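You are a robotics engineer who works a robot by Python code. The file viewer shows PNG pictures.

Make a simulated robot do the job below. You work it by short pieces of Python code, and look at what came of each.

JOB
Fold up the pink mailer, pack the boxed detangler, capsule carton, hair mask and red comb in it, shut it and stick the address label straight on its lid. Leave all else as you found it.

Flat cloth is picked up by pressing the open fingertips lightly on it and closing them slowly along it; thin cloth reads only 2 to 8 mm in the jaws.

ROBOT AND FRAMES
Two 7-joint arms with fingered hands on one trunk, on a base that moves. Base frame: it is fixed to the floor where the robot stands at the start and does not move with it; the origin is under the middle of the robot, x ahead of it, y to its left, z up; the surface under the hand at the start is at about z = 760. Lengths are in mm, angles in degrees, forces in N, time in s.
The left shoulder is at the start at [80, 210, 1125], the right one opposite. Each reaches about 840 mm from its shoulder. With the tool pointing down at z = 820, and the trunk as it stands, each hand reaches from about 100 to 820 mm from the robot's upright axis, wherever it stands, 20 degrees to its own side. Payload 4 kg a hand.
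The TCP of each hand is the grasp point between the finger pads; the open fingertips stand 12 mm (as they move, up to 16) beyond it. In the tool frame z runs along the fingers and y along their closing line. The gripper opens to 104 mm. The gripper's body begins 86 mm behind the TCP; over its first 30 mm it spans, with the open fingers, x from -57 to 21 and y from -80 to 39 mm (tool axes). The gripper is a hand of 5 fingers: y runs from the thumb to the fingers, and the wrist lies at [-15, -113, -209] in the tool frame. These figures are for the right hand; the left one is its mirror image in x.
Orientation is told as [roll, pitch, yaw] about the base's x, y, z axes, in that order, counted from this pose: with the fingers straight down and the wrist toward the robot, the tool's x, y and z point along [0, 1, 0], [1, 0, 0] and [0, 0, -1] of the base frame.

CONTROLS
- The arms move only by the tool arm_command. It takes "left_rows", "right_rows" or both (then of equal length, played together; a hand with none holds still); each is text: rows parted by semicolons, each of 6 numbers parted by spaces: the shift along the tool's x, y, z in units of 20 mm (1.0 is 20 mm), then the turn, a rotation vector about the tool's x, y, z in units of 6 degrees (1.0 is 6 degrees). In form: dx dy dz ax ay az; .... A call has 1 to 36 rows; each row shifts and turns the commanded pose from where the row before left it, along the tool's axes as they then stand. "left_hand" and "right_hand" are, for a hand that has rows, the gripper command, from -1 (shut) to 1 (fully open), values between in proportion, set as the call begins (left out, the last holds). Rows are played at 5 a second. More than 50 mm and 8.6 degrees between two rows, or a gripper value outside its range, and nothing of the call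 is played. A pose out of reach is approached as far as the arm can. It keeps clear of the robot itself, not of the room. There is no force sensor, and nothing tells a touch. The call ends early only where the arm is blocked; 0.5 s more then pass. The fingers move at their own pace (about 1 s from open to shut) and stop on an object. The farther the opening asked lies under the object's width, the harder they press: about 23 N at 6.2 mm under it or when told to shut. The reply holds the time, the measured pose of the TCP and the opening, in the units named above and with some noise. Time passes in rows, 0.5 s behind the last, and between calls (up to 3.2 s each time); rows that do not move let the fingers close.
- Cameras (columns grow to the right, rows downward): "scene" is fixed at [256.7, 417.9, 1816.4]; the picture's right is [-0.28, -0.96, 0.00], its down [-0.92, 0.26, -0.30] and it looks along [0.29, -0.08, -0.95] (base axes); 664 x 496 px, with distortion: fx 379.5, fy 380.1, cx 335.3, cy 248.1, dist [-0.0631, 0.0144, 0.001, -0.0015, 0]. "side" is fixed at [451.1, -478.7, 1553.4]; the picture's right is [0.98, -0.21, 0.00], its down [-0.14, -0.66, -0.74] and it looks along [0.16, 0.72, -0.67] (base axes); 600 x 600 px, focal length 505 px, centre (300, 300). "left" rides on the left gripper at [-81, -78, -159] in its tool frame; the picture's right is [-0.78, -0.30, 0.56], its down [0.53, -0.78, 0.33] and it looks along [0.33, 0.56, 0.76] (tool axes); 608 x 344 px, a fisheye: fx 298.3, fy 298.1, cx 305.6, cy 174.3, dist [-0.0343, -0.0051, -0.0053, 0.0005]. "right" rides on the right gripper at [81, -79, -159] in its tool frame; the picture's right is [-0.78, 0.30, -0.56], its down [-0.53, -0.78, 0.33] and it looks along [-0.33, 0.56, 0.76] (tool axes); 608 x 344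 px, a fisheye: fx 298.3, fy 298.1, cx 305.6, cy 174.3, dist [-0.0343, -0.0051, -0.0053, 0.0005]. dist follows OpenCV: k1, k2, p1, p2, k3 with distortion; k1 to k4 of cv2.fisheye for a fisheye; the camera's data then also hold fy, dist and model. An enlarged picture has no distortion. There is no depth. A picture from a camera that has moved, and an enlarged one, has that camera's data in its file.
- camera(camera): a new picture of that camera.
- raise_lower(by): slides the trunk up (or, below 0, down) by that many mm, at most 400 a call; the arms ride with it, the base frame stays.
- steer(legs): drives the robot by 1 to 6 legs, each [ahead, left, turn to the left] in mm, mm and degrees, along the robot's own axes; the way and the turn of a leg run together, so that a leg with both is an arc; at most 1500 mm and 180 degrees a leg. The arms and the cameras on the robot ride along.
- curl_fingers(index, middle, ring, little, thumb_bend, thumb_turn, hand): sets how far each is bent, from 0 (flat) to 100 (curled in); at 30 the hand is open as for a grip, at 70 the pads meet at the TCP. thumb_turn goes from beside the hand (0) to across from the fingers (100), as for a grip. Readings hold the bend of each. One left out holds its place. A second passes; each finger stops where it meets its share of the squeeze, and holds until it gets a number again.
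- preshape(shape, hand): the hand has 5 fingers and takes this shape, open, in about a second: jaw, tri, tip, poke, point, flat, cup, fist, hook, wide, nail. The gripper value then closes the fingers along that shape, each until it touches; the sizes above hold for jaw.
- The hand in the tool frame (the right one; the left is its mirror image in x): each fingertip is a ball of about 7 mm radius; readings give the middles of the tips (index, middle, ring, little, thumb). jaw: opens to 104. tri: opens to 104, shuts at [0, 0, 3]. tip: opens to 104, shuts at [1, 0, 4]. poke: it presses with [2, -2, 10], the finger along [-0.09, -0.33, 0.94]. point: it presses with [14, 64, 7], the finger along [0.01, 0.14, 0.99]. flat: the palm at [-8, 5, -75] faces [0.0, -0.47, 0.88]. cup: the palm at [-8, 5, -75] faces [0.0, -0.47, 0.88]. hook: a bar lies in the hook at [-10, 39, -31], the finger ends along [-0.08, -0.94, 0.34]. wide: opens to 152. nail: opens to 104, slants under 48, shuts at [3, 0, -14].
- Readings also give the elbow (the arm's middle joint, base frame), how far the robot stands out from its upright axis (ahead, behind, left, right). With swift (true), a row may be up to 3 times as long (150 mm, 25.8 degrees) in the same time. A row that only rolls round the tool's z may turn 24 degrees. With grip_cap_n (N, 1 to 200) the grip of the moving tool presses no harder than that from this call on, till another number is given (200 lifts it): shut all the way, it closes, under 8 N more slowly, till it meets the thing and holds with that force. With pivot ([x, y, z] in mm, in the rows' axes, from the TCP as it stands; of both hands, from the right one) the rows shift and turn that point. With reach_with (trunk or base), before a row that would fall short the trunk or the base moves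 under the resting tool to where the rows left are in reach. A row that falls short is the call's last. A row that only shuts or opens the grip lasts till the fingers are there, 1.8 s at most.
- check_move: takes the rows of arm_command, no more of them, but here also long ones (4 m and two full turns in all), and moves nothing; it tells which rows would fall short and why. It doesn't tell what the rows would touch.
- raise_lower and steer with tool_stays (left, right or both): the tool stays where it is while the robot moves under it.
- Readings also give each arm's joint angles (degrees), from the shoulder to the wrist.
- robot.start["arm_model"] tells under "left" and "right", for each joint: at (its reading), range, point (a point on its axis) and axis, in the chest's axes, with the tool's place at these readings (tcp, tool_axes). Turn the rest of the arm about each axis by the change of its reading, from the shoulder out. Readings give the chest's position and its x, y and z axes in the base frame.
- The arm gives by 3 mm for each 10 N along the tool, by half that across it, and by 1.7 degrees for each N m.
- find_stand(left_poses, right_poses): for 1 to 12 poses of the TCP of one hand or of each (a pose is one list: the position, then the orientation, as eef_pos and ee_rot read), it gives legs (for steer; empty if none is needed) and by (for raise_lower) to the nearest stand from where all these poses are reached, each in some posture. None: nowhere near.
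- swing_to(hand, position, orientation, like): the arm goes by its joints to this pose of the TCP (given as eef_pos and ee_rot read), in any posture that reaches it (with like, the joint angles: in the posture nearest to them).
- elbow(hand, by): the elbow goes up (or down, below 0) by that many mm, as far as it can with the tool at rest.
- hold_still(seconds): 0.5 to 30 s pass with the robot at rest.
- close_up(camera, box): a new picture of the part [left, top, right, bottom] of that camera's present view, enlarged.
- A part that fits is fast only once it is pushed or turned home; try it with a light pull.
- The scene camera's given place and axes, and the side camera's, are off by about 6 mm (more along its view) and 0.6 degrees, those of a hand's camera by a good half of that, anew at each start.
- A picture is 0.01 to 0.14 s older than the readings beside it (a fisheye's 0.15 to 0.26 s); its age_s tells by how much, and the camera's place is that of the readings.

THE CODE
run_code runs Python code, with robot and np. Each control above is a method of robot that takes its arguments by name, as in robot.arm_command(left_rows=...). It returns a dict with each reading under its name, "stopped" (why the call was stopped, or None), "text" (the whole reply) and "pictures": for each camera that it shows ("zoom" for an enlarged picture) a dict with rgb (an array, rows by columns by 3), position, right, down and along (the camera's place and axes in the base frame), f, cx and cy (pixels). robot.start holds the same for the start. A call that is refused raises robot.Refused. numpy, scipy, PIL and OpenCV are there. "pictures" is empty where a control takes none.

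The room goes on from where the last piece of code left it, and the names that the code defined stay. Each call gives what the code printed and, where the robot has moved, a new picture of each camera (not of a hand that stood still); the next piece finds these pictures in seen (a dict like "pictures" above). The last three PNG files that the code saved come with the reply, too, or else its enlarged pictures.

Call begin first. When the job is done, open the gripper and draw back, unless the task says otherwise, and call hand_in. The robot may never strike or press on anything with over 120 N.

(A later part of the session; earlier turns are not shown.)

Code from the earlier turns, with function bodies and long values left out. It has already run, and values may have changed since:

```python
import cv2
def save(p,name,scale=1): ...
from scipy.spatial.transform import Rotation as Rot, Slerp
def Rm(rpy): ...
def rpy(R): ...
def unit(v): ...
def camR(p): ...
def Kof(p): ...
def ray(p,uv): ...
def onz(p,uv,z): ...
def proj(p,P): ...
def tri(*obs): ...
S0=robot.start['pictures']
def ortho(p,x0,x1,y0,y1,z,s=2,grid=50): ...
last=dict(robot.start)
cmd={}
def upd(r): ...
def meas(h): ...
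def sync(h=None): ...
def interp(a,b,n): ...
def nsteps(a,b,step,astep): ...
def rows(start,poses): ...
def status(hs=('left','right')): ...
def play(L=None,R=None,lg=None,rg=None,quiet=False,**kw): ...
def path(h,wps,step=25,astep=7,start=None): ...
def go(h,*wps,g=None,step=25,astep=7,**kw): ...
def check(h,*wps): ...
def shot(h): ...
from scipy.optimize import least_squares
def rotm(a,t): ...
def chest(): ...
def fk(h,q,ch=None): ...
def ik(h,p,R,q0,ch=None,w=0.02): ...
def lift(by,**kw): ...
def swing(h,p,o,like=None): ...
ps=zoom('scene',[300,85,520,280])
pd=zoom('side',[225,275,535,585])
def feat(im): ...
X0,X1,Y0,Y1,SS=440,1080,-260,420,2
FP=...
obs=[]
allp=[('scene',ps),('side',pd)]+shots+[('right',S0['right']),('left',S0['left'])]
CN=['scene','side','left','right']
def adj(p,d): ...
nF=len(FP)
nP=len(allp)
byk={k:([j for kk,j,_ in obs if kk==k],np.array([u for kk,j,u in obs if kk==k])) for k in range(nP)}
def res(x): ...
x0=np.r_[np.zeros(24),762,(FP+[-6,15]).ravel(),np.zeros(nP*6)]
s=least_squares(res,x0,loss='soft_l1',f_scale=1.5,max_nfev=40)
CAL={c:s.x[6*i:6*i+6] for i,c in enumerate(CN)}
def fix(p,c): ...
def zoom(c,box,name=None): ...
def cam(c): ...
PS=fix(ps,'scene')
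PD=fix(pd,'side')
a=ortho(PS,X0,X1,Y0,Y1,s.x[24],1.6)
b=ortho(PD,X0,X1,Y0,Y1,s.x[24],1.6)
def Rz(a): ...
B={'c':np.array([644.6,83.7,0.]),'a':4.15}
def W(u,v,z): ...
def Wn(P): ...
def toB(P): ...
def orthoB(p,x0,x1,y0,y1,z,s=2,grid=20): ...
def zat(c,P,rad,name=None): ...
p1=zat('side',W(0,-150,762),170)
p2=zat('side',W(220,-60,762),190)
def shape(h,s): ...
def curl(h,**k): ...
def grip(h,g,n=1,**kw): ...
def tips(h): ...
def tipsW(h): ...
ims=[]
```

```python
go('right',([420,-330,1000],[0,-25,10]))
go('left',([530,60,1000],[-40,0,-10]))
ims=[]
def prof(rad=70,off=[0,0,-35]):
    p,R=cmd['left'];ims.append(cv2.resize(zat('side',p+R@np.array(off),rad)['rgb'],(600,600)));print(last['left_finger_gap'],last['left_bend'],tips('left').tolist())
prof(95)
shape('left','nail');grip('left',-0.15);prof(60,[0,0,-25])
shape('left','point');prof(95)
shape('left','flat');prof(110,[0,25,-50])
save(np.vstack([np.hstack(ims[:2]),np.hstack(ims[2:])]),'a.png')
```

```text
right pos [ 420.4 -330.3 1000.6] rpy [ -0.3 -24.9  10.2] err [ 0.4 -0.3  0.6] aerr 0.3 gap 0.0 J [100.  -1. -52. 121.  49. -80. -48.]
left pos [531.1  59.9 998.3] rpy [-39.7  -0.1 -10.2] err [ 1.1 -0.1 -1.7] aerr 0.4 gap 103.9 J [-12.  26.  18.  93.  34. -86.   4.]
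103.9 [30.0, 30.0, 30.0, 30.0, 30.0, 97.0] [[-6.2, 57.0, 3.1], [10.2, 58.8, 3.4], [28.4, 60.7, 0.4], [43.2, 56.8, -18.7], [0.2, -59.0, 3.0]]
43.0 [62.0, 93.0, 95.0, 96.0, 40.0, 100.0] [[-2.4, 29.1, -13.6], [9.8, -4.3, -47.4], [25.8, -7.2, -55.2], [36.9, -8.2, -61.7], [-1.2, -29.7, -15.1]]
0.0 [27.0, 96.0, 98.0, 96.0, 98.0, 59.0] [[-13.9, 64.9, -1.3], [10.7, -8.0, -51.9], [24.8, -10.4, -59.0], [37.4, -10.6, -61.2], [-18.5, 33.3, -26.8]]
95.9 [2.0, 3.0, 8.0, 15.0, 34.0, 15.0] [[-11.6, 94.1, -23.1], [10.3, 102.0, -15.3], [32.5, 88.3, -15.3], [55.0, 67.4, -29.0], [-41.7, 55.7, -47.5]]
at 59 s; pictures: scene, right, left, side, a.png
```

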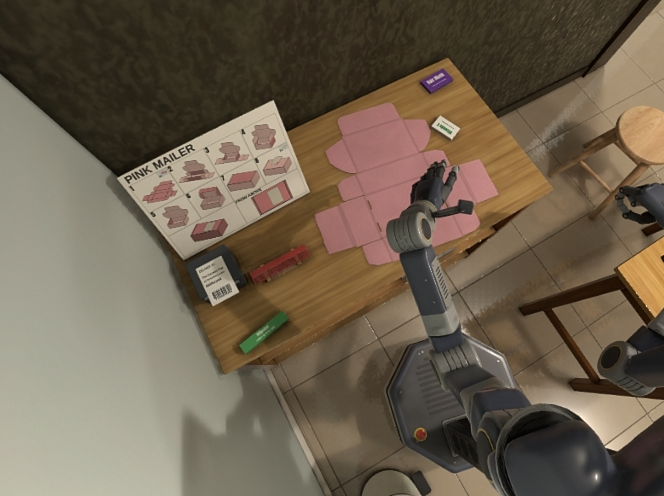

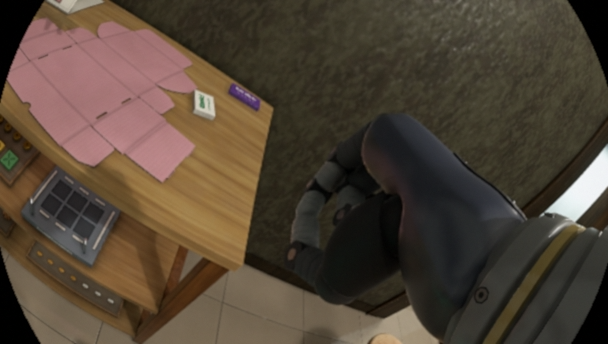

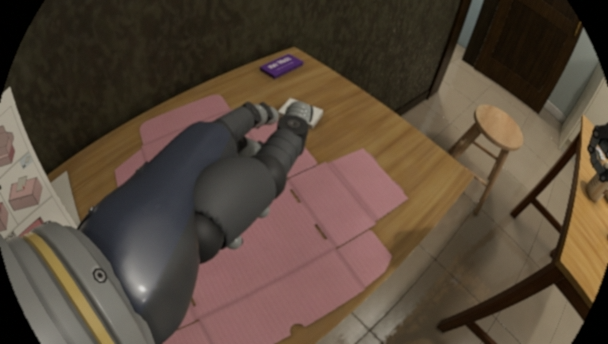

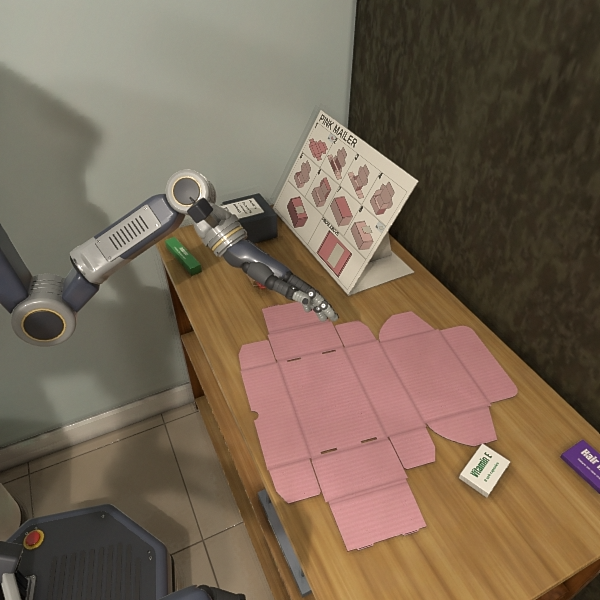

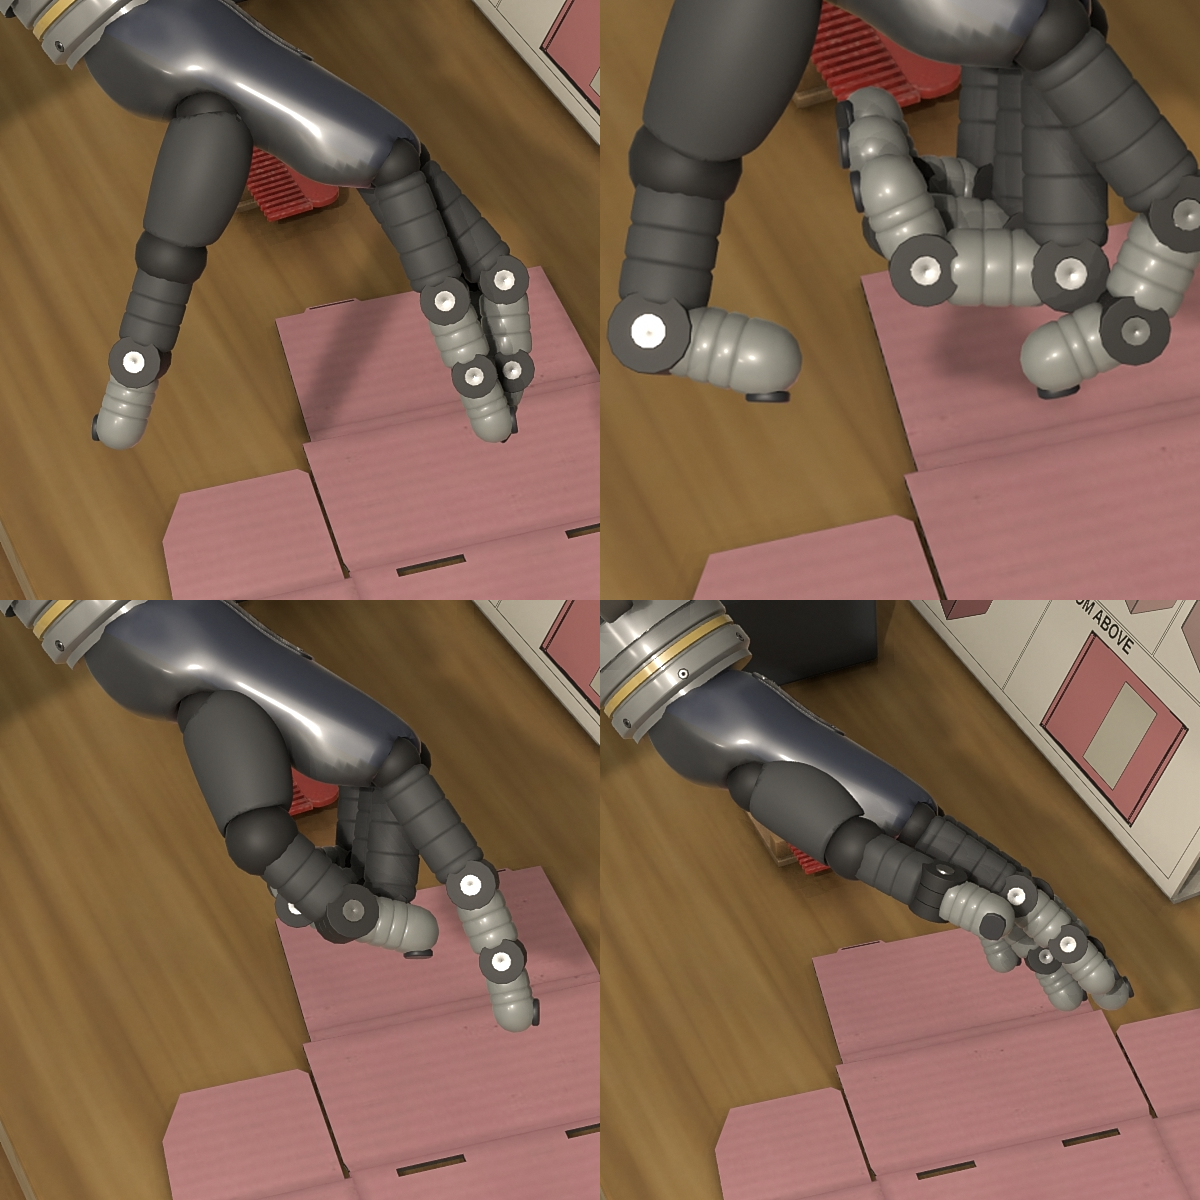

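```python
shape('left','jaw')
ims=[]
FK={}
for b in (0,15,30,45,60,70,85,100):
    curl('left',index=b,middle=b,ring=b,little=b,thumb_bend=0 if b>50 else b,thumb_turn=100)
    FK[b]=tips('left');print(b,last['left_bend'],tips('left').tolist())
    if b in(0,60,85,100):
        p,R=cmd['left'];ims.append(cv2.resize(zat('side',p+R@np.array([0,0,-45]),115)['rgb'],(600,600)))
curl('left',index=0,middle=0,ring=0,little=0)
for tb,tt in((60,100),(70,100),(85,100),(100,100),(30,50),(0,50),(0,0),(30,0),(70,0)):
    curl('left',thumb_bend=tb,thumb_turn=tt);print(tb,tt,last['left_bend'][4:],tips('left')[4])
save(np.vstack([np.hstack(ims[:2]),np.hstack(ims[2:])]),'a.png')
shape('left','jaw');
```

```text
0 [10.0, 7.0, 0.0, 9.0, 5.0, 94.0] [[-10.7, 83.9, -12.8], [10.9, 96.7, -11.8], [33.5, 98.5, -23.3], [51.7, 71.4, -30.1], [-3.1, -76.8, -5.3]]
15 [15.0, 15.0, 15.0, 14.0, 20.0, 96.0] [[-8.4, 79.1, -8.0], [10.5, 84.2, -3.2], [29.8, 81.2, -9.2], [48.6, 68.4, -26.8], [-0.8, -70.7, -3.1]]
30 [29.0, 30.0, 30.0, 30.0, 30.0, 97.0] [[-5.7, 59.9, 2.1], [10.7, 58.9, 4.5], [26.8, 59.7, 0.4], [44.1, 57.0, -18.7], [-1.0, -58.6, 2.5]]
45 [42.0, 45.0, 45.0, 45.0, 45.0, 99.0] [[-5.8, 44.0, 3.5], [11.3, 39.2, 4.3], [28.5, 40.3, -0.4], [43.0, 41.7, -11.7], [0.1, -40.6, 2.8]]
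60 [60.0, 60.0, 59.0, 57.0, 0.0, 95.0] [[-6.3, 20.6, 4.5], [11.3, 19.5, 3.8], [27.7, 20.9, 0.0], [42.6, 25.6, -11.6], [-1.6, -78.6, -7.0]]
70 [70.0, 70.0, 70.0, 70.0, 0.0, 95.0] [[-6.2, 7.2, 4.5], [11.0, 6.5, 3.4], [28.2, 6.9, -0.5], [43.7, 10.1, -12.3], [-1.6, -78.6, -7.0]]
85 [77.0, 79.0, 80.0, 79.0, 0.0, 95.0] [[-4.9, -8.1, -6.6], [9.9, -11.9, -14.4], [25.6, -13.8, -18.0], [35.1, -9.0, -24.0], [-1.6, -78.6, -7.0]]
100 [84.0, 90.0, 90.0, 88.0, 0.0, 95.0] [[-4.1, -16.7, -22.7], [10.3, -19.9, -38.6], [23.3, -24.2, -41.6], [33.3, -19.4, -44.1], [-1.6, -78.6, -7.0]]
60 100 [47.0, 100.0] [  0.9 -22.2   2.9]
70 100 [84.0, 100.0] [ 0.  -8.   3.1]
85 100 [81.0, 90.0] [-2.   1.6  1.1]
100 100 [100.0, 60.0] [-15.4  33.4 -30.8]
30 50 [32.0, 47.0] [-66.5 -39.  -11.6]
0 50 [9.0, 47.0] [-71.3 -69.7 -29.1]
0 0 [12.0, 20.0] [-99.5 -56.3 -59.8]
30 0 [35.0, 4.0] [-107.8  -29.7  -80.6]
70 0 [33.0, 11.0] [-94.1  12.1 -61.6]
at 82 s; pictures: scene, side, a.png
```

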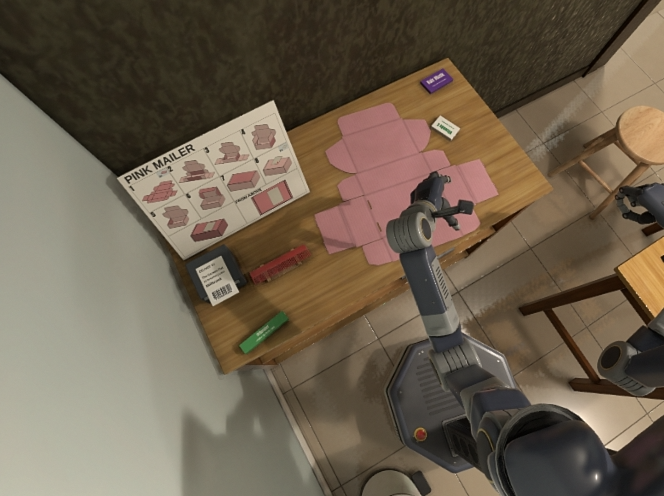

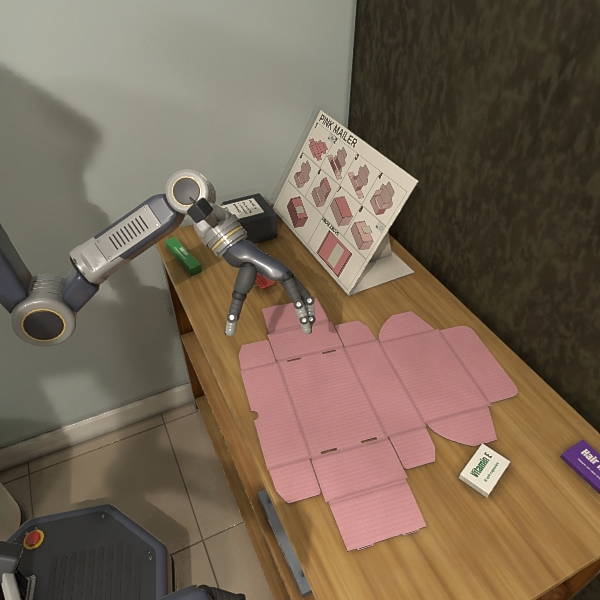

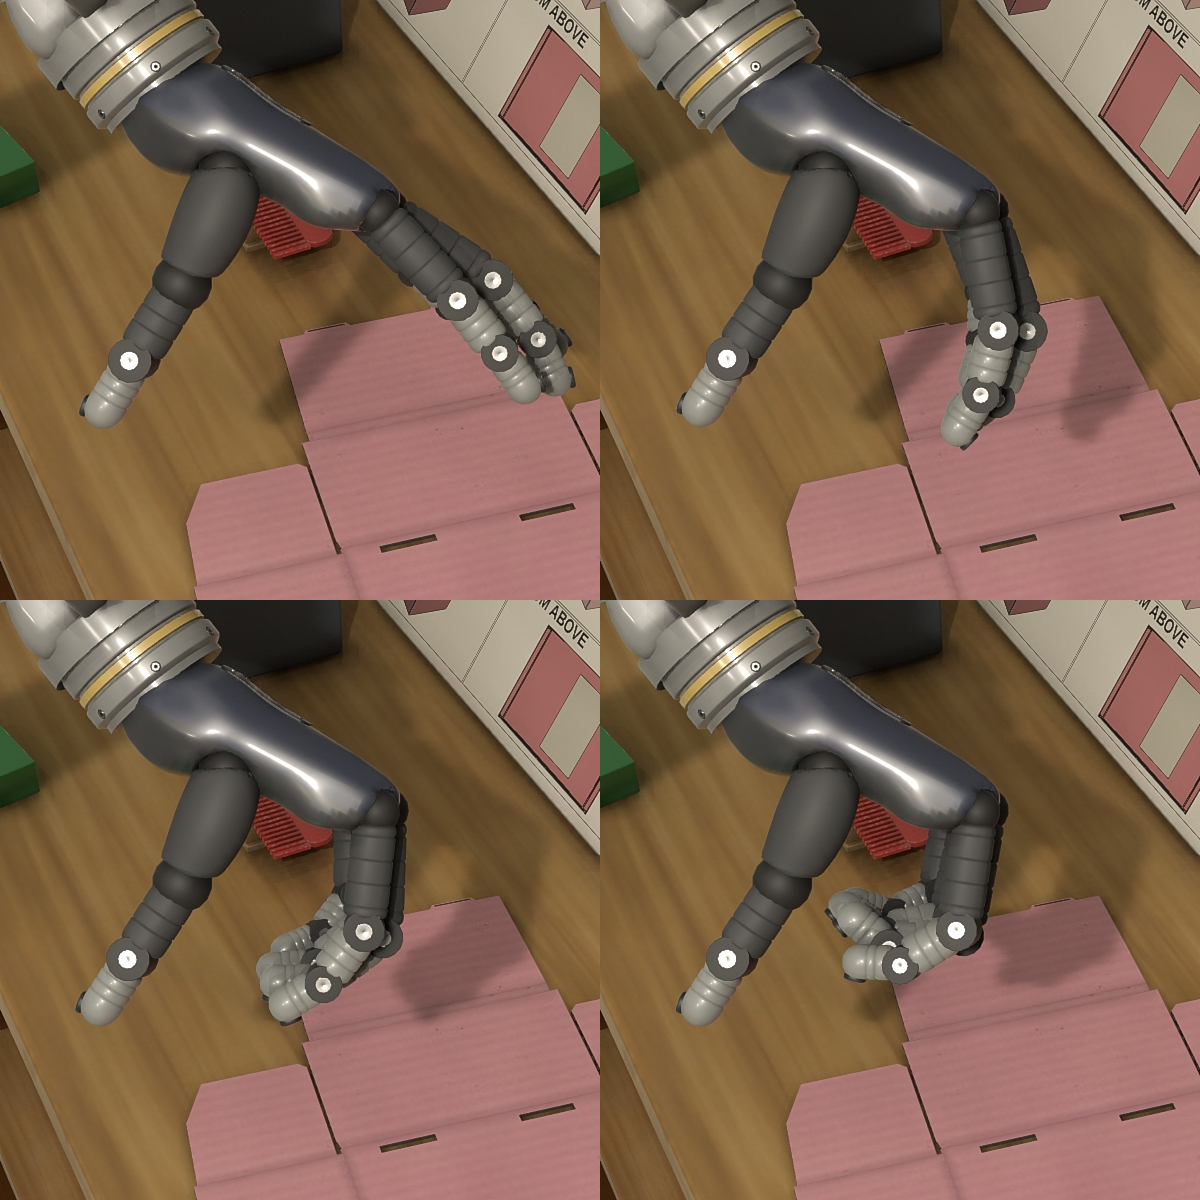

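```python
sc=cam('scene')
print('floor',onz(sc,[[523,311],[571,386],[390,470],[420,480]],0))
print('table corners',onz(sc,[[553,188],[223,372],[451,58]],760),'other table',onz(sc,[[617,270],[664,237]],740))
def mkch(x,y,hd,z): return np.array([x,y,z],float),Rz(hd)
QN={'right':np.array([30,45,-45,95,30,-80,0.]),'left':np.array([20,40,35,95,30,-80,-40.])}
def WR(o): return Rz(B['a'])@Rm(o)
tests=[('left',(0,40,770),(0,0,-80)),('left',(0,0,770),(0,0,-45)),('left',(70,240,770),(0,0,0)),('left',(0,200,770),(0,0,-90)),('left',(150,100,800),(0,-10,-60)),
('right',(0,-40,770),(0,0,80)),('right',(0,0,770),(0,0,45)),('right',(70,-240,770),(0,0,0)),('right',(0,-200,770),(0,0,90)),('right',(150,-100,800),(0,-10,60)),('right',(-120,0,770),(0,0,0)),('right',(-120,0,770),(0,-45,0))]
for st in ((130,45,4,1200),(160,45,4,1200),(160,45,4,1130),(160,45,4,1270)):
    print(st)
    for h,p,o in tests:
        q,e=ik(h,W(*p),WR(o),QN[h],mkch(*st));print(' ',h,p,o,q.round(),round(e,1),fk(h,q,mkch(*st))[2][3].round())
```

```text
floor [[ 242.7 -512.5    0. ]
 [-141.8 -592.     0. ]
 [-228.   320.1    0. ]
 [-302.4  208.2    0. ]]
table corners [[ 572.  -375.6  760. ]
 [ 321.6  716.8  760. ]
 [1133.4 -253.2  760. ]] other table [[ 277.3 -463.5  740. ]
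 [ 328.8 -665.2  740. ]]
(130, 45, 4, 1200)
  left (0, 40, 770) (0, 0, -80) [-11.  31.   8.  64.  32. -85. -75.] 0.0 [331. 238. 934.]
  left (0, 0, 770) (0, 0, -45) [-22.  22.   6.  77.  16. -66. -32.] 0.0 [281. 229. 915.]
  left (70, 240, 770) (0, 0, 0) [ -7.  25.  20.  74.   0. -61. -14.] 0.0 [301. 246. 920.]
  left (0, 200, 770) (0, 0, -90) [   9.   37.    9.   55.   30. -101. -102.] 0.0 [357. 292. 951.]
  left (150, 100, 800) (0, -10, -60) [ -2.  54.  21.  30.  30. -68. -80.] 0.0 [ 424.  258. 1008.]
  right (0, -40, 770) (0, 0, 80) [ 17.  38. -47.  63.  59. -72. -62.] 0.0 [ 388. -215.  955.]
  right (0, 0, 770) (0, 0, 45) [ 17.  31. -56.  76.  32. -58. -11.] 0.0 [ 359. -210.  937.]
  right (70, -240, 770) (0, 0, 0) [ 35.  29. -45.  74.  15. -59.   9.] 0.0 [ 331. -242.  931.]
  right (0, -200, 770) (0, 0, 90) [ 32.  42. -40.  55.  63. -89. -90.] 0.0 [ 384. -259.  966.]
  right (150, -100, 800) (0, -10, 60) [  9.  54. -25.  30.  65. -61. -72.] 0.0 [ 454. -189. 1010.]
  right (-120, 0, 770) (0, 0, 0) [ 14.   6. -62.  99. -23. -77.  49.] 0.0 [ 240. -181.  900.]
  right (-120, 0, 770) (0, -45, 0) [ -24.  -13.  -31.   83. -100.  -56.  106.] 0.1 [ 153. -209.  911.]
(160, 45, 4, 1200)
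  left (0, 40, 770) (0, 0, -80) [-11.  25.   6.  72.  33. -87. -73.] 0.0 [334. 242. 921.]
  left (0, 0, 770) (0, 0, -45) [-22.  16.   4.  84.  16. -67. -29.] 0.0 [285. 238. 907.]
  left (70, 240, 770) (0, 0, 0) [ -7.  19.  20.  81.   2. -63. -14.] 0.0 [303. 248. 911.]
  left (0, 200, 770) (0, 0, -90) [   9.   32.    9.   63.   31. -104. -101.] 0.0 [361. 287. 935.]
  left (150, 100, 800) (0, -10, -60) [ -4.  46.  18.  44.  32. -73. -77.] 0.0 [424. 254. 977.]
  right (0, -40, 770) (0, 0, 80) [ 22.  33. -51.  71.  56. -73. -59.] 0.0 [ 394. -223.  942.]
  right (0, 0, 770) (0, 0, 45) [ 21.  26. -58.  83.  27. -60.  -9.] 0.0 [ 364. -212.  925.]
  right (70, -240, 770) (0, 0, 0) [ 39.  23. -45.  81.  12. -61.   7.] 0.0 [ 331. -231.  918.]
  right (0, -200, 770) (0, 0, 90) [ 37.  37. -44.  64.  61. -91. -88.] 0.0 [ 385. -264.  951.]
  right (150, -100, 800) (0, -10, 60) [ 14.  47. -31.  44.  64. -62. -66.] 0.0 [ 456. -208.  984.]
  right (-120, 0, 770) (0, 0, 0) [ 13.  -2. -61. 102. -29. -76.  48.] 0.0 [ 231. -174.  900.]
  right (-120, 0, 770) (0, -45, 0) [-30. -15. -31.  84. -99. -61. 107.] 0.1 [ 179. -221.  915.]
(160, 45, 4, 1130)
  left (0, 40, 770) (0, 0, -80) [-11.  29.   5.  80.  33. -97. -66.] 0.0 [353. 242. 860.]
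  left (0, 0, 770) (0, 0, -45) [-21.  21.   4.  92.  15. -80. -25.] 0.0 [308. 231. 843.]
  left (70, 240, 770) (0, 0, 0) [ -6.  24.  19.  90.   1. -76. -13.] 0.0 [326. 248. 848.]
  left (0, 200, 770) (0, 0, -90) [  12.   35.    5.   72.   36. -113.  -92.] 0.0 [373. 299. 873.]
  left (150, 100, 800) (0, -10, -60) [ -4.  48.  16.  53.  32. -82. -68.] 0.0 [433. 255. 915.]
  right (0, -40, 770) (0, 0, 80) [ 23.  38. -50.  80.  58. -81. -51.] 0.0 [ 414. -231.  886.]
  right (0, 0, 770) (0, 0, 45) [ 20.  32. -56.  91.  30. -71.  -4.] 0.0 [ 391. -217.  869.]
  right (70, -240, 770) (0, 0, 0) [ 38.  29. -44.  90.  15. -73.   9.] 0.0 [ 353. -246.  860.]
  right (0, -200, 770) (0, 0, 90) [ 38.  41. -43.  72.  64. -98. -79.] 0.0 [ 398. -275.  893.]
  right (150, -100, 800) (0, -10, 60) [ 17.  51. -33.  53.  63. -69. -56.] 0.0 [ 466. -221.  927.]
  right (-120, 0, 770) (0, 0, 0) [ 11.  10. -66. 111. -21. -93.  51.] 0.0 [ 296. -184.  833.]
  right (-120, 0, 770) (0, -45, 0) [-27. -18. -33.  99. -94. -60.  92.] 0.1 [ 165. -226.  850.]
(160, 45, 4, 1270)
  left (0, 40, 770) (0, 0, -80) [-12.  24.   9.  60.  33. -76. -81.] 0.0 [328. 241. 989.]
  left (0, 0, 770) (0, 0, -45) [-22.  15.   5.  72.  19. -55. -34.] 0.0 [276. 240. 975.]
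  left (70, 240, 770) (0, 0, 0) [ -7.  17.  21.  70.   3. -50. -16.] 0.0 [295. 247. 979.]
  left (0, 200, 770) (0, 0, -90) [   9.   31.   11.   51.   29.  -93. -109.] 0.0 [ 359.  285. 1004.]
  left (150, 100, 800) (0, -10, -60) [ -2.  47.  23.  28.  32. -63. -88.] 0.0 [ 431.  256. 1054.]
  right (0, -40, 770) (0, 0, 80) [ 19.  31. -49.  59.  57. -64. -68.] 0.0 [ 386. -211. 1005.]
  right (0, 0, 770) (0, 0, 45) [ 20.  23. -59.  71.  28. -48. -14.] 0.0 [ 352. -205.  990.]
  right (70, -240, 770) (0, 0, 0) [ 37.  21. -45.  70.  11. -48.   6.] 0.0 [ 323. -223.  984.]
  right (0, -200, 770) (0, 0, 90) [ 34.  35. -42.  51.  60. -82. -97.] 0.0 [ 385. -250. 1015.]
  right (150, -100, 800) (0, -10, 60) [  9.  48. -24.  27.  67. -55. -80.] 0.1 [ 460. -186. 1054.]
  right (-120, 0, 770) (0, 0, 0) [ 13.  -6. -57.  90. -33. -62.  51.] 0.0 [ 210. -170.  972.]
  right (-120, 0, 770) (0, -45, 0) [ -26.  -10.  -36.   66. -103.  -64.  121.] 0.1 [ 200. -204.  977.]
at 84 s; pictures: none, as the robot has not moved
```

```python
go('left',([430,220,1020],[0,-10,-40]))
shape('right','jaw')
go('right',([430,-230,1020],[0,-10,30]))
def drive(legs,**kw):
    r=upd(robot.steer(legs=legs,**kw));sync();print(r['stopped'],last['robot x, y, heading'],last['stands out']);return r
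drive([[150,45,4]])
lift(-70);status()
```

```text
left pos [ 428.8  220.4 1021.1] rpy [  0.  -10.1 -39.9] err [-1.2  0.4  1.1] aerr 0.1 gap 95.2 J [   9.   18.   19.  117.   40. -109.  -46.]
right pos [ 430.9 -228.6 1016.8] rpy [ -0.2 -10.1  30.1] err [ 0.9  1.4 -3.2] aerr 0.2 gap 98.8 J [ 72.  22. -54. 121.  47. -90. -25.]
None [150.8, 55.8, 3.4] [508.0, 270.0, 381.0, 376.0]
None [154.4, 50.3, 1204.0]
left pos [566.7 298.4 951.7] rpy [ -0.1 -10.  -36. ] err [0. 0. 0.] aerr 0.0 gap 95.2 J [   8.   18.   19.  117.   39. -109.  -46.]
right pos [ 597.  -149.3  948.8] rpy [  0.  -10.2  34. ] err [0. 0. 0.] aerr 0.0 gap 98.8 J [ 72.  22. -54. 121.  48. -90. -25.]
at 95 s; pictures: scene, right, left, side
```

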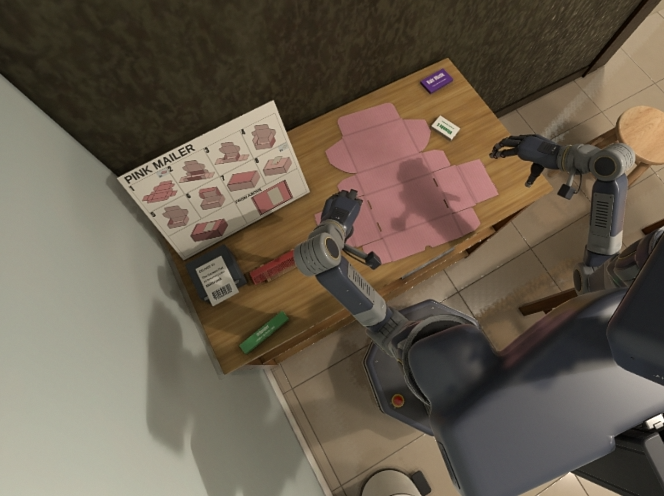

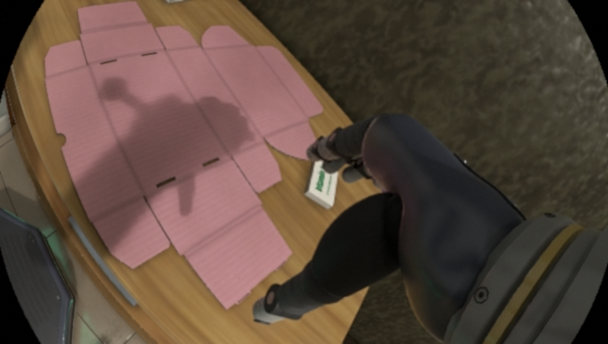

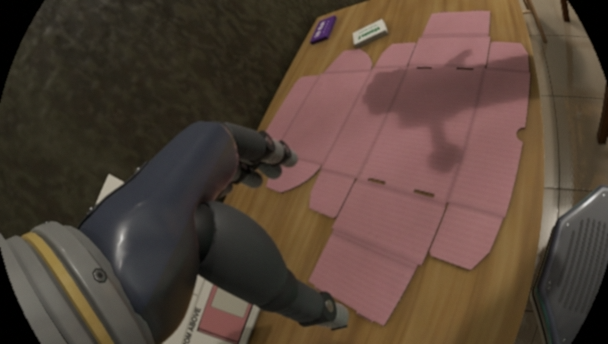

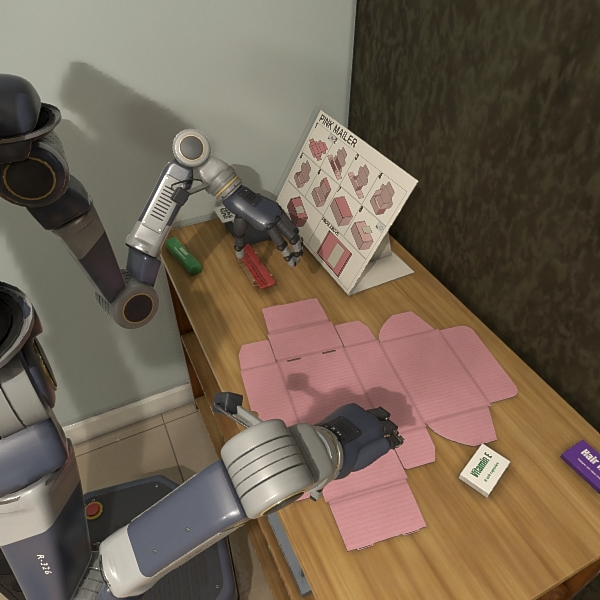

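```python
ZT=760.;ZB=760.8
def mir(P): return [(u,-v) for u,v in P]
ear=[(75,113),(75,176),(79,180),(132,180),(145,155),(148,113)]
PAN={'base':(None,None,None,[(-72.5,-116),(-72.5,116),(72.5,116),(72.5,-116)]),
'F':('base',(-72.5,0),(-1,0),[(-72.5,-113),(-72.5,113),(-150,113),(-150,-113)]),
'K':('base',(72.5,0),(1,0),[(72.5,-113),(72.5,113),(150,113),(150,-113)]),
'lid':('K',(150,0),(1,0),[(150,-105),(150,105),(290,105),(290,-105)]),
'T':('lid',(290,0),(1,0),[(290,-100.5),(290,100.5),(342,100.5),(356,94),(362,80),(362,-80),(356,-94),(342,-100.5)])}
for n,sg in(('L',1),('R',-1)):
    m=(lambda P:P) if sg>0 else mir
    PAN['F'+n]=('F',(0,113*sg),(0,sg),m([(-u,v) for u,v in ear]));PAN['K'+n]=('K',(0,113*sg),(0,sg),m(ear))
    PAN['S'+n]=('base',(0,116*sg),(0,sg),m([(-73.5,116),(73.5,116),(73.5,195),(-73.5,195)]))
    PAN['M'+n]=('S'+n,(0,195*sg),(0,sg),m([(-69,195),(69,195),(69,201),(-69,201)]))
    PAN['I'+n]=('M'+n,(0,201*sg),(0,sg),m([(-69,201),(69,201),(66,277),(-66,277)]))
    PAN['W'+n]=('lid',(0,105*sg),(0,sg),m([(152,105),(156,121),(168,139),(188,158),(212,174),(259,174),(283,105)]))
ANG={k:0. for k in PAN}
def ptf(k,A):
    par,o,d,_=PAN[k]
    if par is None:return np.eye(3),np.array([0,0,ZB])
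    R,t=ptf(par,A);o=np.array([*o,0.]);Q=rotm(np.cross([*d,0.],[0,0,1.]),np.radians(A[k]))
    return R@Q,R@(o-Q@o)+t
def pp(k,uvn,A=None):
    R,t=ptf(k,A or ANG);X=np.array(uvn,float)
    if X.shape[-1]==2:X=np.concatenate([X,np.zeros(X.shape[:-1]+(1,))],-1)
    return X@R.T+t
def overlay(p,A=None,keys=None,sc=1):
    im=cv2.resize(p['rgb'],None,fx=sc,fy=sc,interpolation=cv2.INTER_CUBIC) if sc!=1 else p['rgb'].copy()
    for k in keys or PAN:
        P=Wn(pp(k,PAN[k][3],A));Q=np.concatenate([np.linspace(a,b,max(2,int(np.linalg.norm(a-b)/4))) for a,b in zip(P,np.roll(P,-1,0))])
        for u in (proj(p,Q)+.5)*sc-.5:
            if abs(u).max()<3000: cv2.circle(im,(int(round(u[0])),int(round(u[1]))),0,(0,255,0),-1)
    return im
def handsph(h,pose,T=None):
    s=1 if h=='right' else -1;T=tips(h)*[s,1,1] if T is None else np.array(T,float);o=[]
    def seg(a,b,r,n): o.extend([(*x,r) for x in np.linspace(a,b,n)])
    seg((-15,-58,-136),(-15,-113,-209),43,4);seg((-15,-45,-120),(-15,-45,-120),33,1)
    for x in(5,-15,-38):seg((x,-30,-112),(x,26,-82),17,5)
    seg((81,-84,-170),(81,-84,-170),28,1);seg((20,-70,-150),(81,-84,-170),10,4)
    for i,x in enumerate((10,-9,-27,-45)):
        k=np.array((x,30,-78.));d=T[i]-k;L=np.linalg.norm(d);bow=np.sqrt(max(0,45**2-(L/2)**2))*.8;nn=unit(np.cross(d,[1,0,0]))
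        m=k+d/2+nn*bow;seg(k,m,9.5,4);seg(m,T[i],8,5)
    k=np.array((5,-30,-98.));seg(k,(k+T[4])/2,13,4);seg((k+T[4])/2,T[4],8.5,5)
    o=np.array(o);o[:,0]*=s;return pose[0]+o[:,:3]@pose[1].T,o[:,3]
def handgap(pl,pr,TL=None,TR=None):
    a,ra=handsph('left',pl,TL);b,rb=handsph('right',pr,TR)
    return (np.linalg.norm(a[:,None]-b[None],axis=2)-ra[:,None]-rb[None]).min()
from matplotlib.path import Path as MPath
```

```text
Traceback (most recent call last):
  File "code21", line 48, in <module>
    from matplotlib.path import Path as MPath
ModuleNotFoundError: No module named 'matplotlib'
at 95 s; pictures: none, as the robot has not moved
```

```python
def clear(h,pose,A=None,T=None,keys=None):
    c,r=handsph(h,pose,T);c=toB(c);out={'table':round(float((c[:,2]-r).min()-ZT),1)}
    for k in keys or PAN:
        R,t=ptf(k,A or ANG);l=(c-t)@R;poly=np.array(PAN[k][3],np.float32)
        d=np.array([max(0,-cv2.pointPolygonTest(poly,(float(a),float(b)),True)) for a,b,_ in l])
        g=np.hypot(d,l[:,2])-r-.8
        if g.min()<12:out[k]=(round(float(g.min()),1),int(g.argmin()))
    return out
def PB(u,v,z,o): return (W(u,v,z),WR(o))
def at(tip,P,o):
    R=WR(o) if np.shape(o)==(3,) else Rz(B['a'])@o
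    return (W(*P)-R@np.array(tip,float),R)
shape('left','jaw');grip('left',0.2)
swing('left',W(10,30,880),WR([0,0,-80]),like=[-11,25,6,72,33,-87,-73])
swing('right',W(20,-240,900),WR([0,0,0]),like=[39,23,-45,81,12,-61,7])
print(tips('left'))
go('left',PB(10,30,785,[0,0,-80]));go('left',PB(10,30,769.5,[0,0,-80]),step=5);print(tips('left'),toB(tipsW('left')))
shape('right','nail');grip('right',-0.15);grip('right',-0.15,3);curl('right',thumb_turn=20,thumb_bend=20);print(tips('right'))
```

```text
left pos [651.3 113.2 880.2] rpy [  0.1   0.  -75.9] err [-1.1 -1.1  0.2] aerr 0.1 gap 60.9 J [ -9.  35.  -0.  79.  35. -98. -60.]
right pos [ 683.1 -155.3  900. ] rpy [0.1 0.  4.1] err [ 1.2 -1.1 -0. ] aerr 0.1 gap 98.8 J [ 51.  32. -56. 104.  21. -84.  14.]
[[ -5.5  38.3   3.7]
 [ 11.6  37.4   4.3]
 [ 27.1  38.7  -0.3]
 [ 43.3  41.1 -11.8]
 [  0.  -39.5   3.7]]
left pos [651.6 114.4 783. ] rpy [  0.1   0.1 -75.9] err [-0.8  0.1 -2. ] aerr 0.2 gap 60.9 J [ -8.  29.  -1.  70.  35. -85. -70.]
left pos [651.9 114.2 773.4] rpy [  0.2  -0.3 -75.9] err [-0.5 -0.1  3.9] aerr 0.4 gap 60.3 J [ -8.  29.  -1.  68.  36. -83. -71.]
[[ -5.5  38.3   3.7]
 [ 11.5  38.2   2.5]
 [ 27.1  38.7  -0.3]
 [ 43.3  41.1 -11.8]
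 [  0.  -39.5   3.7]] [[ 10.7  -8.8 769.9]
 [ 27.4  -5.8 771.1]
 [ 42.9  -3.5 774. ]
 [ 59.2  -3.1 785.6]
 [  2.7  68.8 769.5]]
[[  0.1  28.4 -14.8]
 [ -9.   -2.7 -46.7]
 [-25.3  -6.8 -54.6]
 [-36.   -6.9 -61.8]
 [ 14.9 -54.9  -1.1]]
at 111 s; pictures: scene, right, left, side
```

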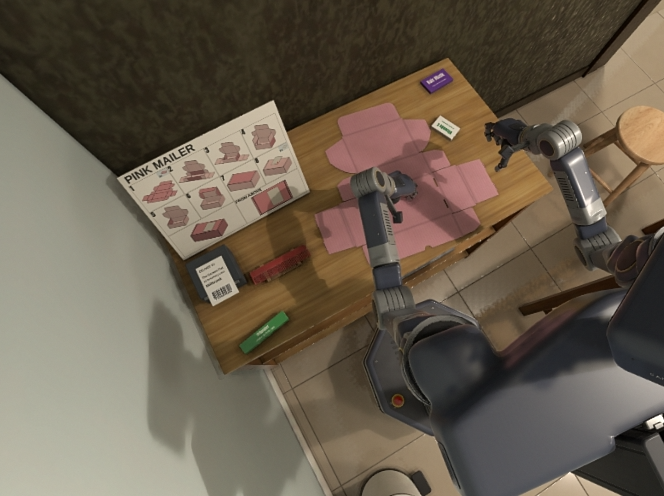

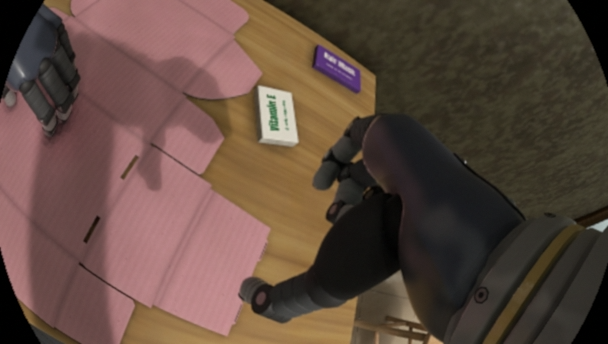

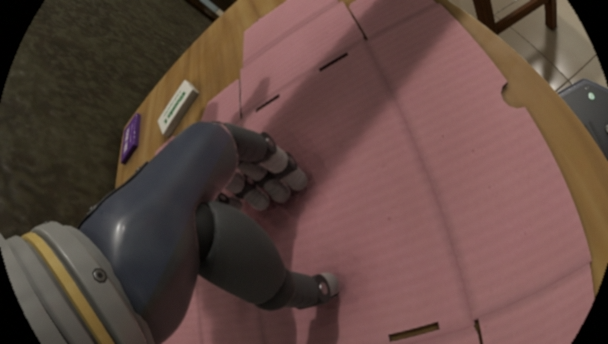

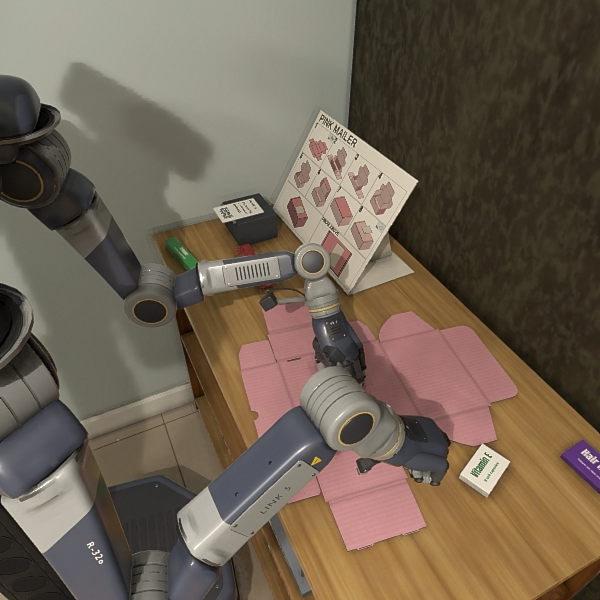

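```python
curl('right',thumb_turn=0,thumb_bend=20);print(last['right_bend'],tips('right'))
curl('right',thumb_turn=0,thumb_bend=20);print(last['right_bend'],tips('right'))
def ztip(h,i=0,rad=35,name=None):
    p,R=meas(h);return zat(h,p+R@tips(h)[i],rad,name)
NI=np.array([1,28.4,-14.3])
go('right',at(NI,(82,-245,790),[0,0,0]));print(clear('right',cmd['right']))
ztip('right',0,45,'a.png');zat('side',W(75,-245,770),50,'b.png')
```

```text
[62.0, 93.0, 95.0, 96.0, 26.0, 71.0] [[  0.1  28.4 -14.8]
 [ -9.   -2.7 -46.7]
 [-25.3  -6.8 -54.6]
 [-36.   -6.9 -61.8]
 [ 45.3 -67.8  -9.7]]
[62.0, 93.0, 95.0, 96.0, 16.0, 41.0] [[  0.1  28.4 -14.8]
 [ -9.   -2.7 -46.7]
 [-25.3  -6.8 -54.6]
 [-36.   -6.9 -61.8]
 [ 81.9 -60.6 -34.1]]
right pos [ 716.  -158.5  775.4] rpy [0.1 0.  4.2] err [ 0.1 -0.7 -0.3] aerr 0.1 gap 128.8 J [ 50.  26. -59.  84.  16. -61.   9.]
{'table': 22.5}
at 115 s; pictures: scene, right, side, a.png, b.png
```

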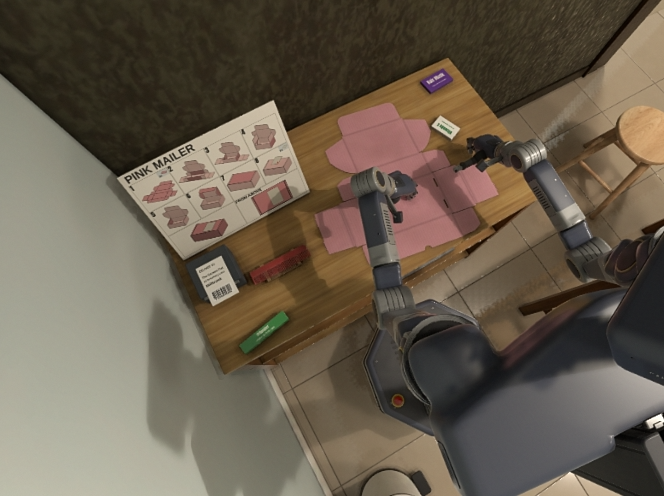

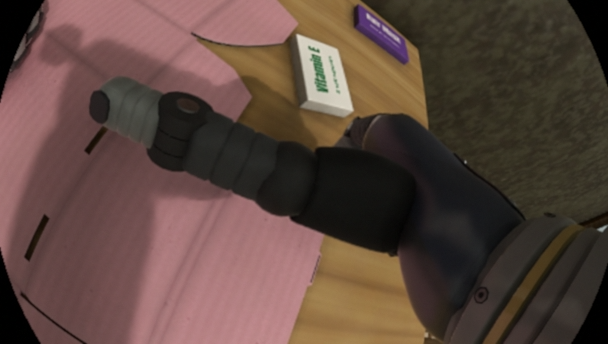

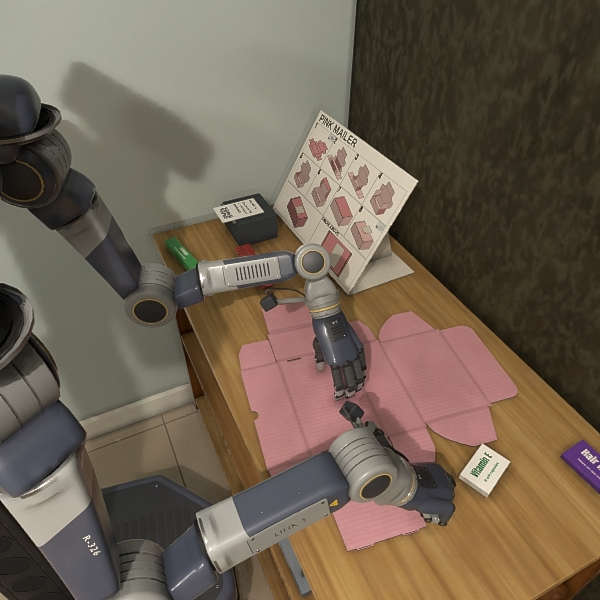

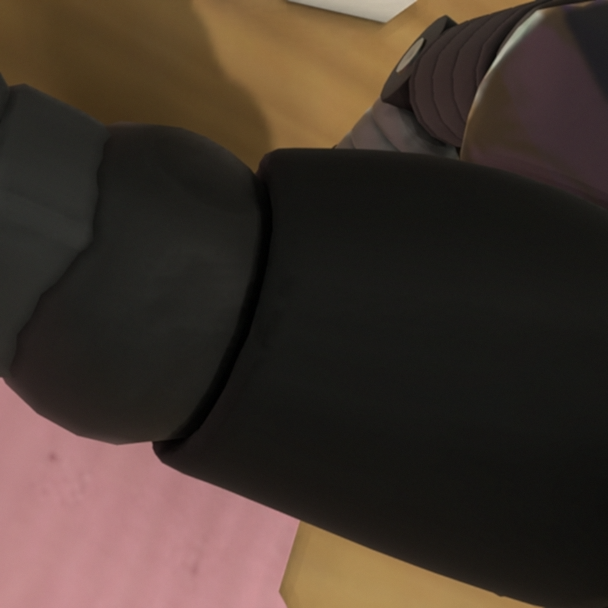

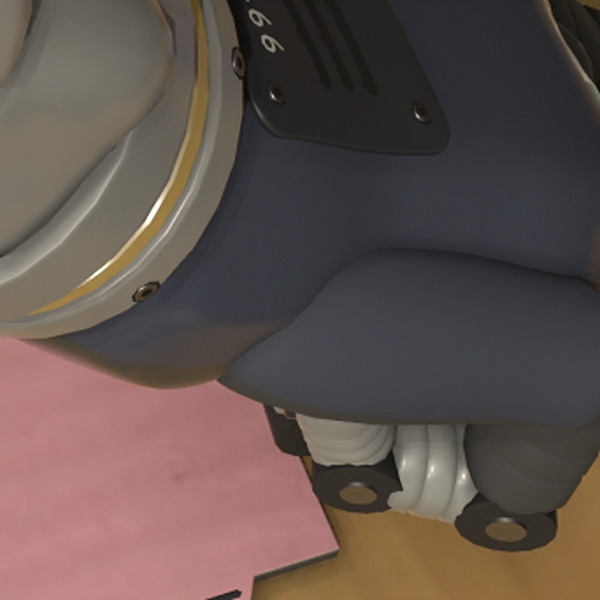

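```python
o=[0,0,0]
go('right',at(NI,(82,-245,767),o),step=5);print(tips('right')[0],toB(tipsW('right'))[0])
go('right',at(NI,(66,-245,767),o),step=2);print(tips('right')[0],toB(tipsW('right'))[0])
zat('side',W(67,-255,770),45,'a.png')
go('right',at(NI,(64,-243,785),o),step=2);print(tips('right')[0],toB(tipsW('right'))[0])
p=zat('side',W(0,-230,770),130);save(overlay(p),'b.png')
```

```text
right pos [ 715.6 -157.6  753.9] rpy [ 0.1 -0.1  4.2] err [-0.3  0.2  1.2] aerr 0.2 gap 128.4 J [ 50.  24. -59.  81.  15. -57.   8.]
[  0.1  28.4 -14.8] [  81.7 -245.7  768.7]
right pos [ 701.6 -158.4  753.7] rpy [ 0.1 -0.1  4.2] err [1.7 0.5 1. ] aerr 0.2 gap 129.5 J [ 54.  21. -61.  84.  14. -57.   7.]
[  1.1  30.8 -13.7] [  70.1 -244.5  767.5]
right pos [ 698.  -159.3  771.8] rpy [0.1 0.  4.2] err [ 0.2 -2.2  1.1] aerr 0.1 gap 128.5 J [ 54.  21. -61.  87.  14. -61.   7.]
[  0.6  29.9 -14.5] [  65.6 -245.6  786.3]
at 121 s; pictures: scene, right, side, a.png, b.png
```

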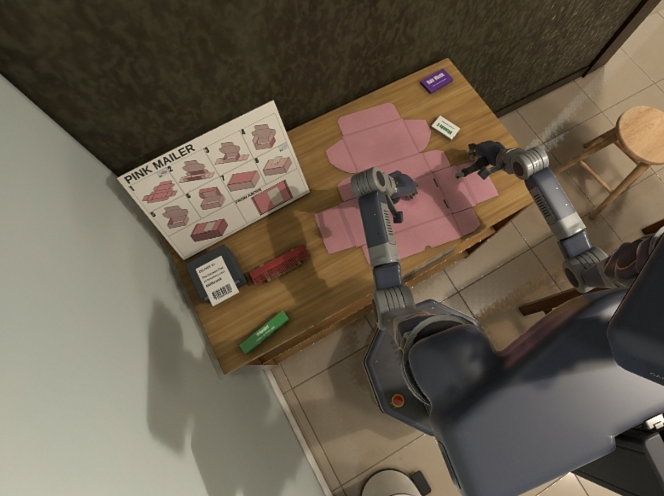

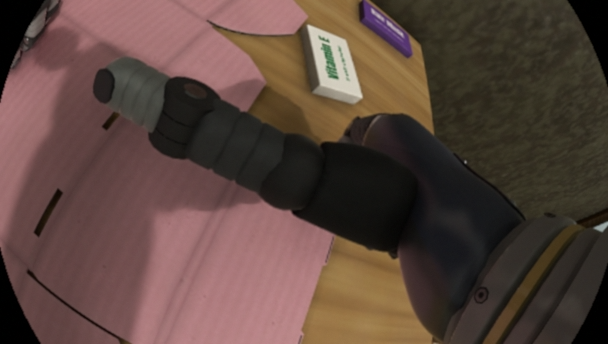

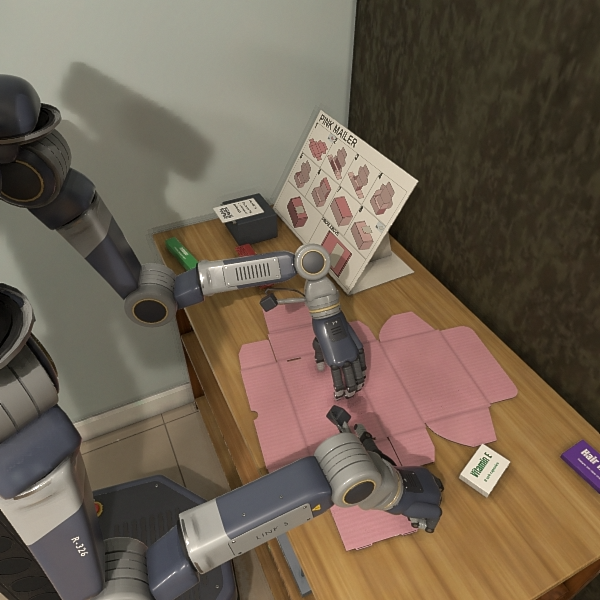

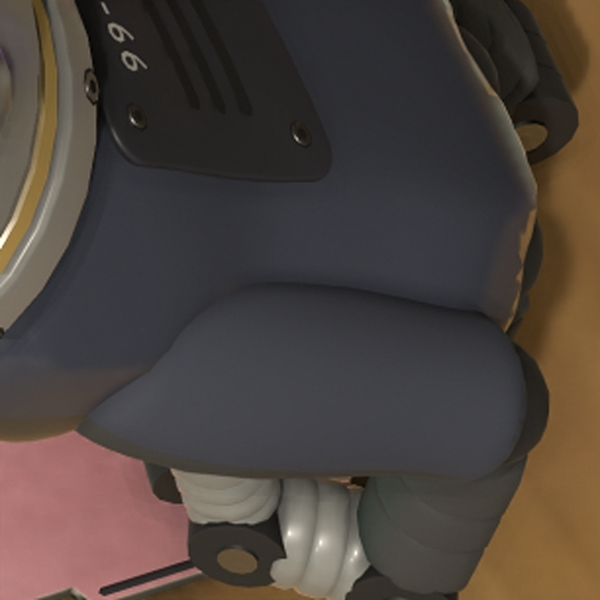

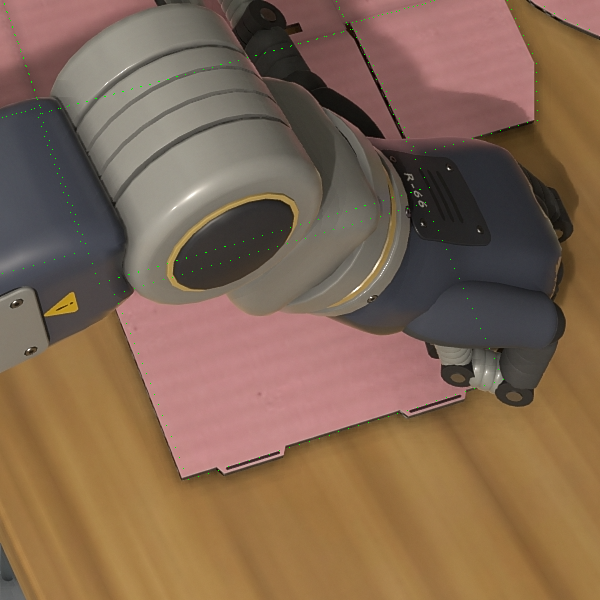

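```python
go('right',PB(-20,-300,900,[0,-10,10]))
shape('right','flat')
def rigid(pose,c0,a0,c1,a1):
    Q=Rz(a1-a0);return (c1+Q@(pose[0]-c0),Q@pose[1])
def dragto(hs,c1,a1,n=24):
    c0,a0=B['c'].copy(),B['a'];c1=np.array([c1[0],c1[1],0.]);P={}
    for h in hs:P[h]=[rigid(cmd[h],c0,a0,c0+(c1-c0)*t,a0+(a1-a0)*t) for t in np.arange(1,n+1)/n]
    play(L=P.get('left'),R=P.get('right'));B['c']=c1;B['a']=a1
dragto(['left'],(576,77),12.9)
p=zoom('side',[190,270,520,600]);save(overlay(p,sc=1.5),'a.png')
```

```text
right pos [ 646.7 -216.4  899.3] rpy [ -0.1 -10.   14.1] err [ 0.3  0.6 -0.7] aerr 0.1 gap 128.5 J [ 76.  20. -57. 111.  34. -76. -18.]
left pos [583.7 108.  774.1] rpy [  0.3  -0.4 -67. ] err [ 4.6 -0.5  4.6] aerr 0.5 gap 59.9 J [-11.  12.  -1.  89.  32. -81. -59.]
at 129 s; pictures: scene, right, left, side, a.png
```

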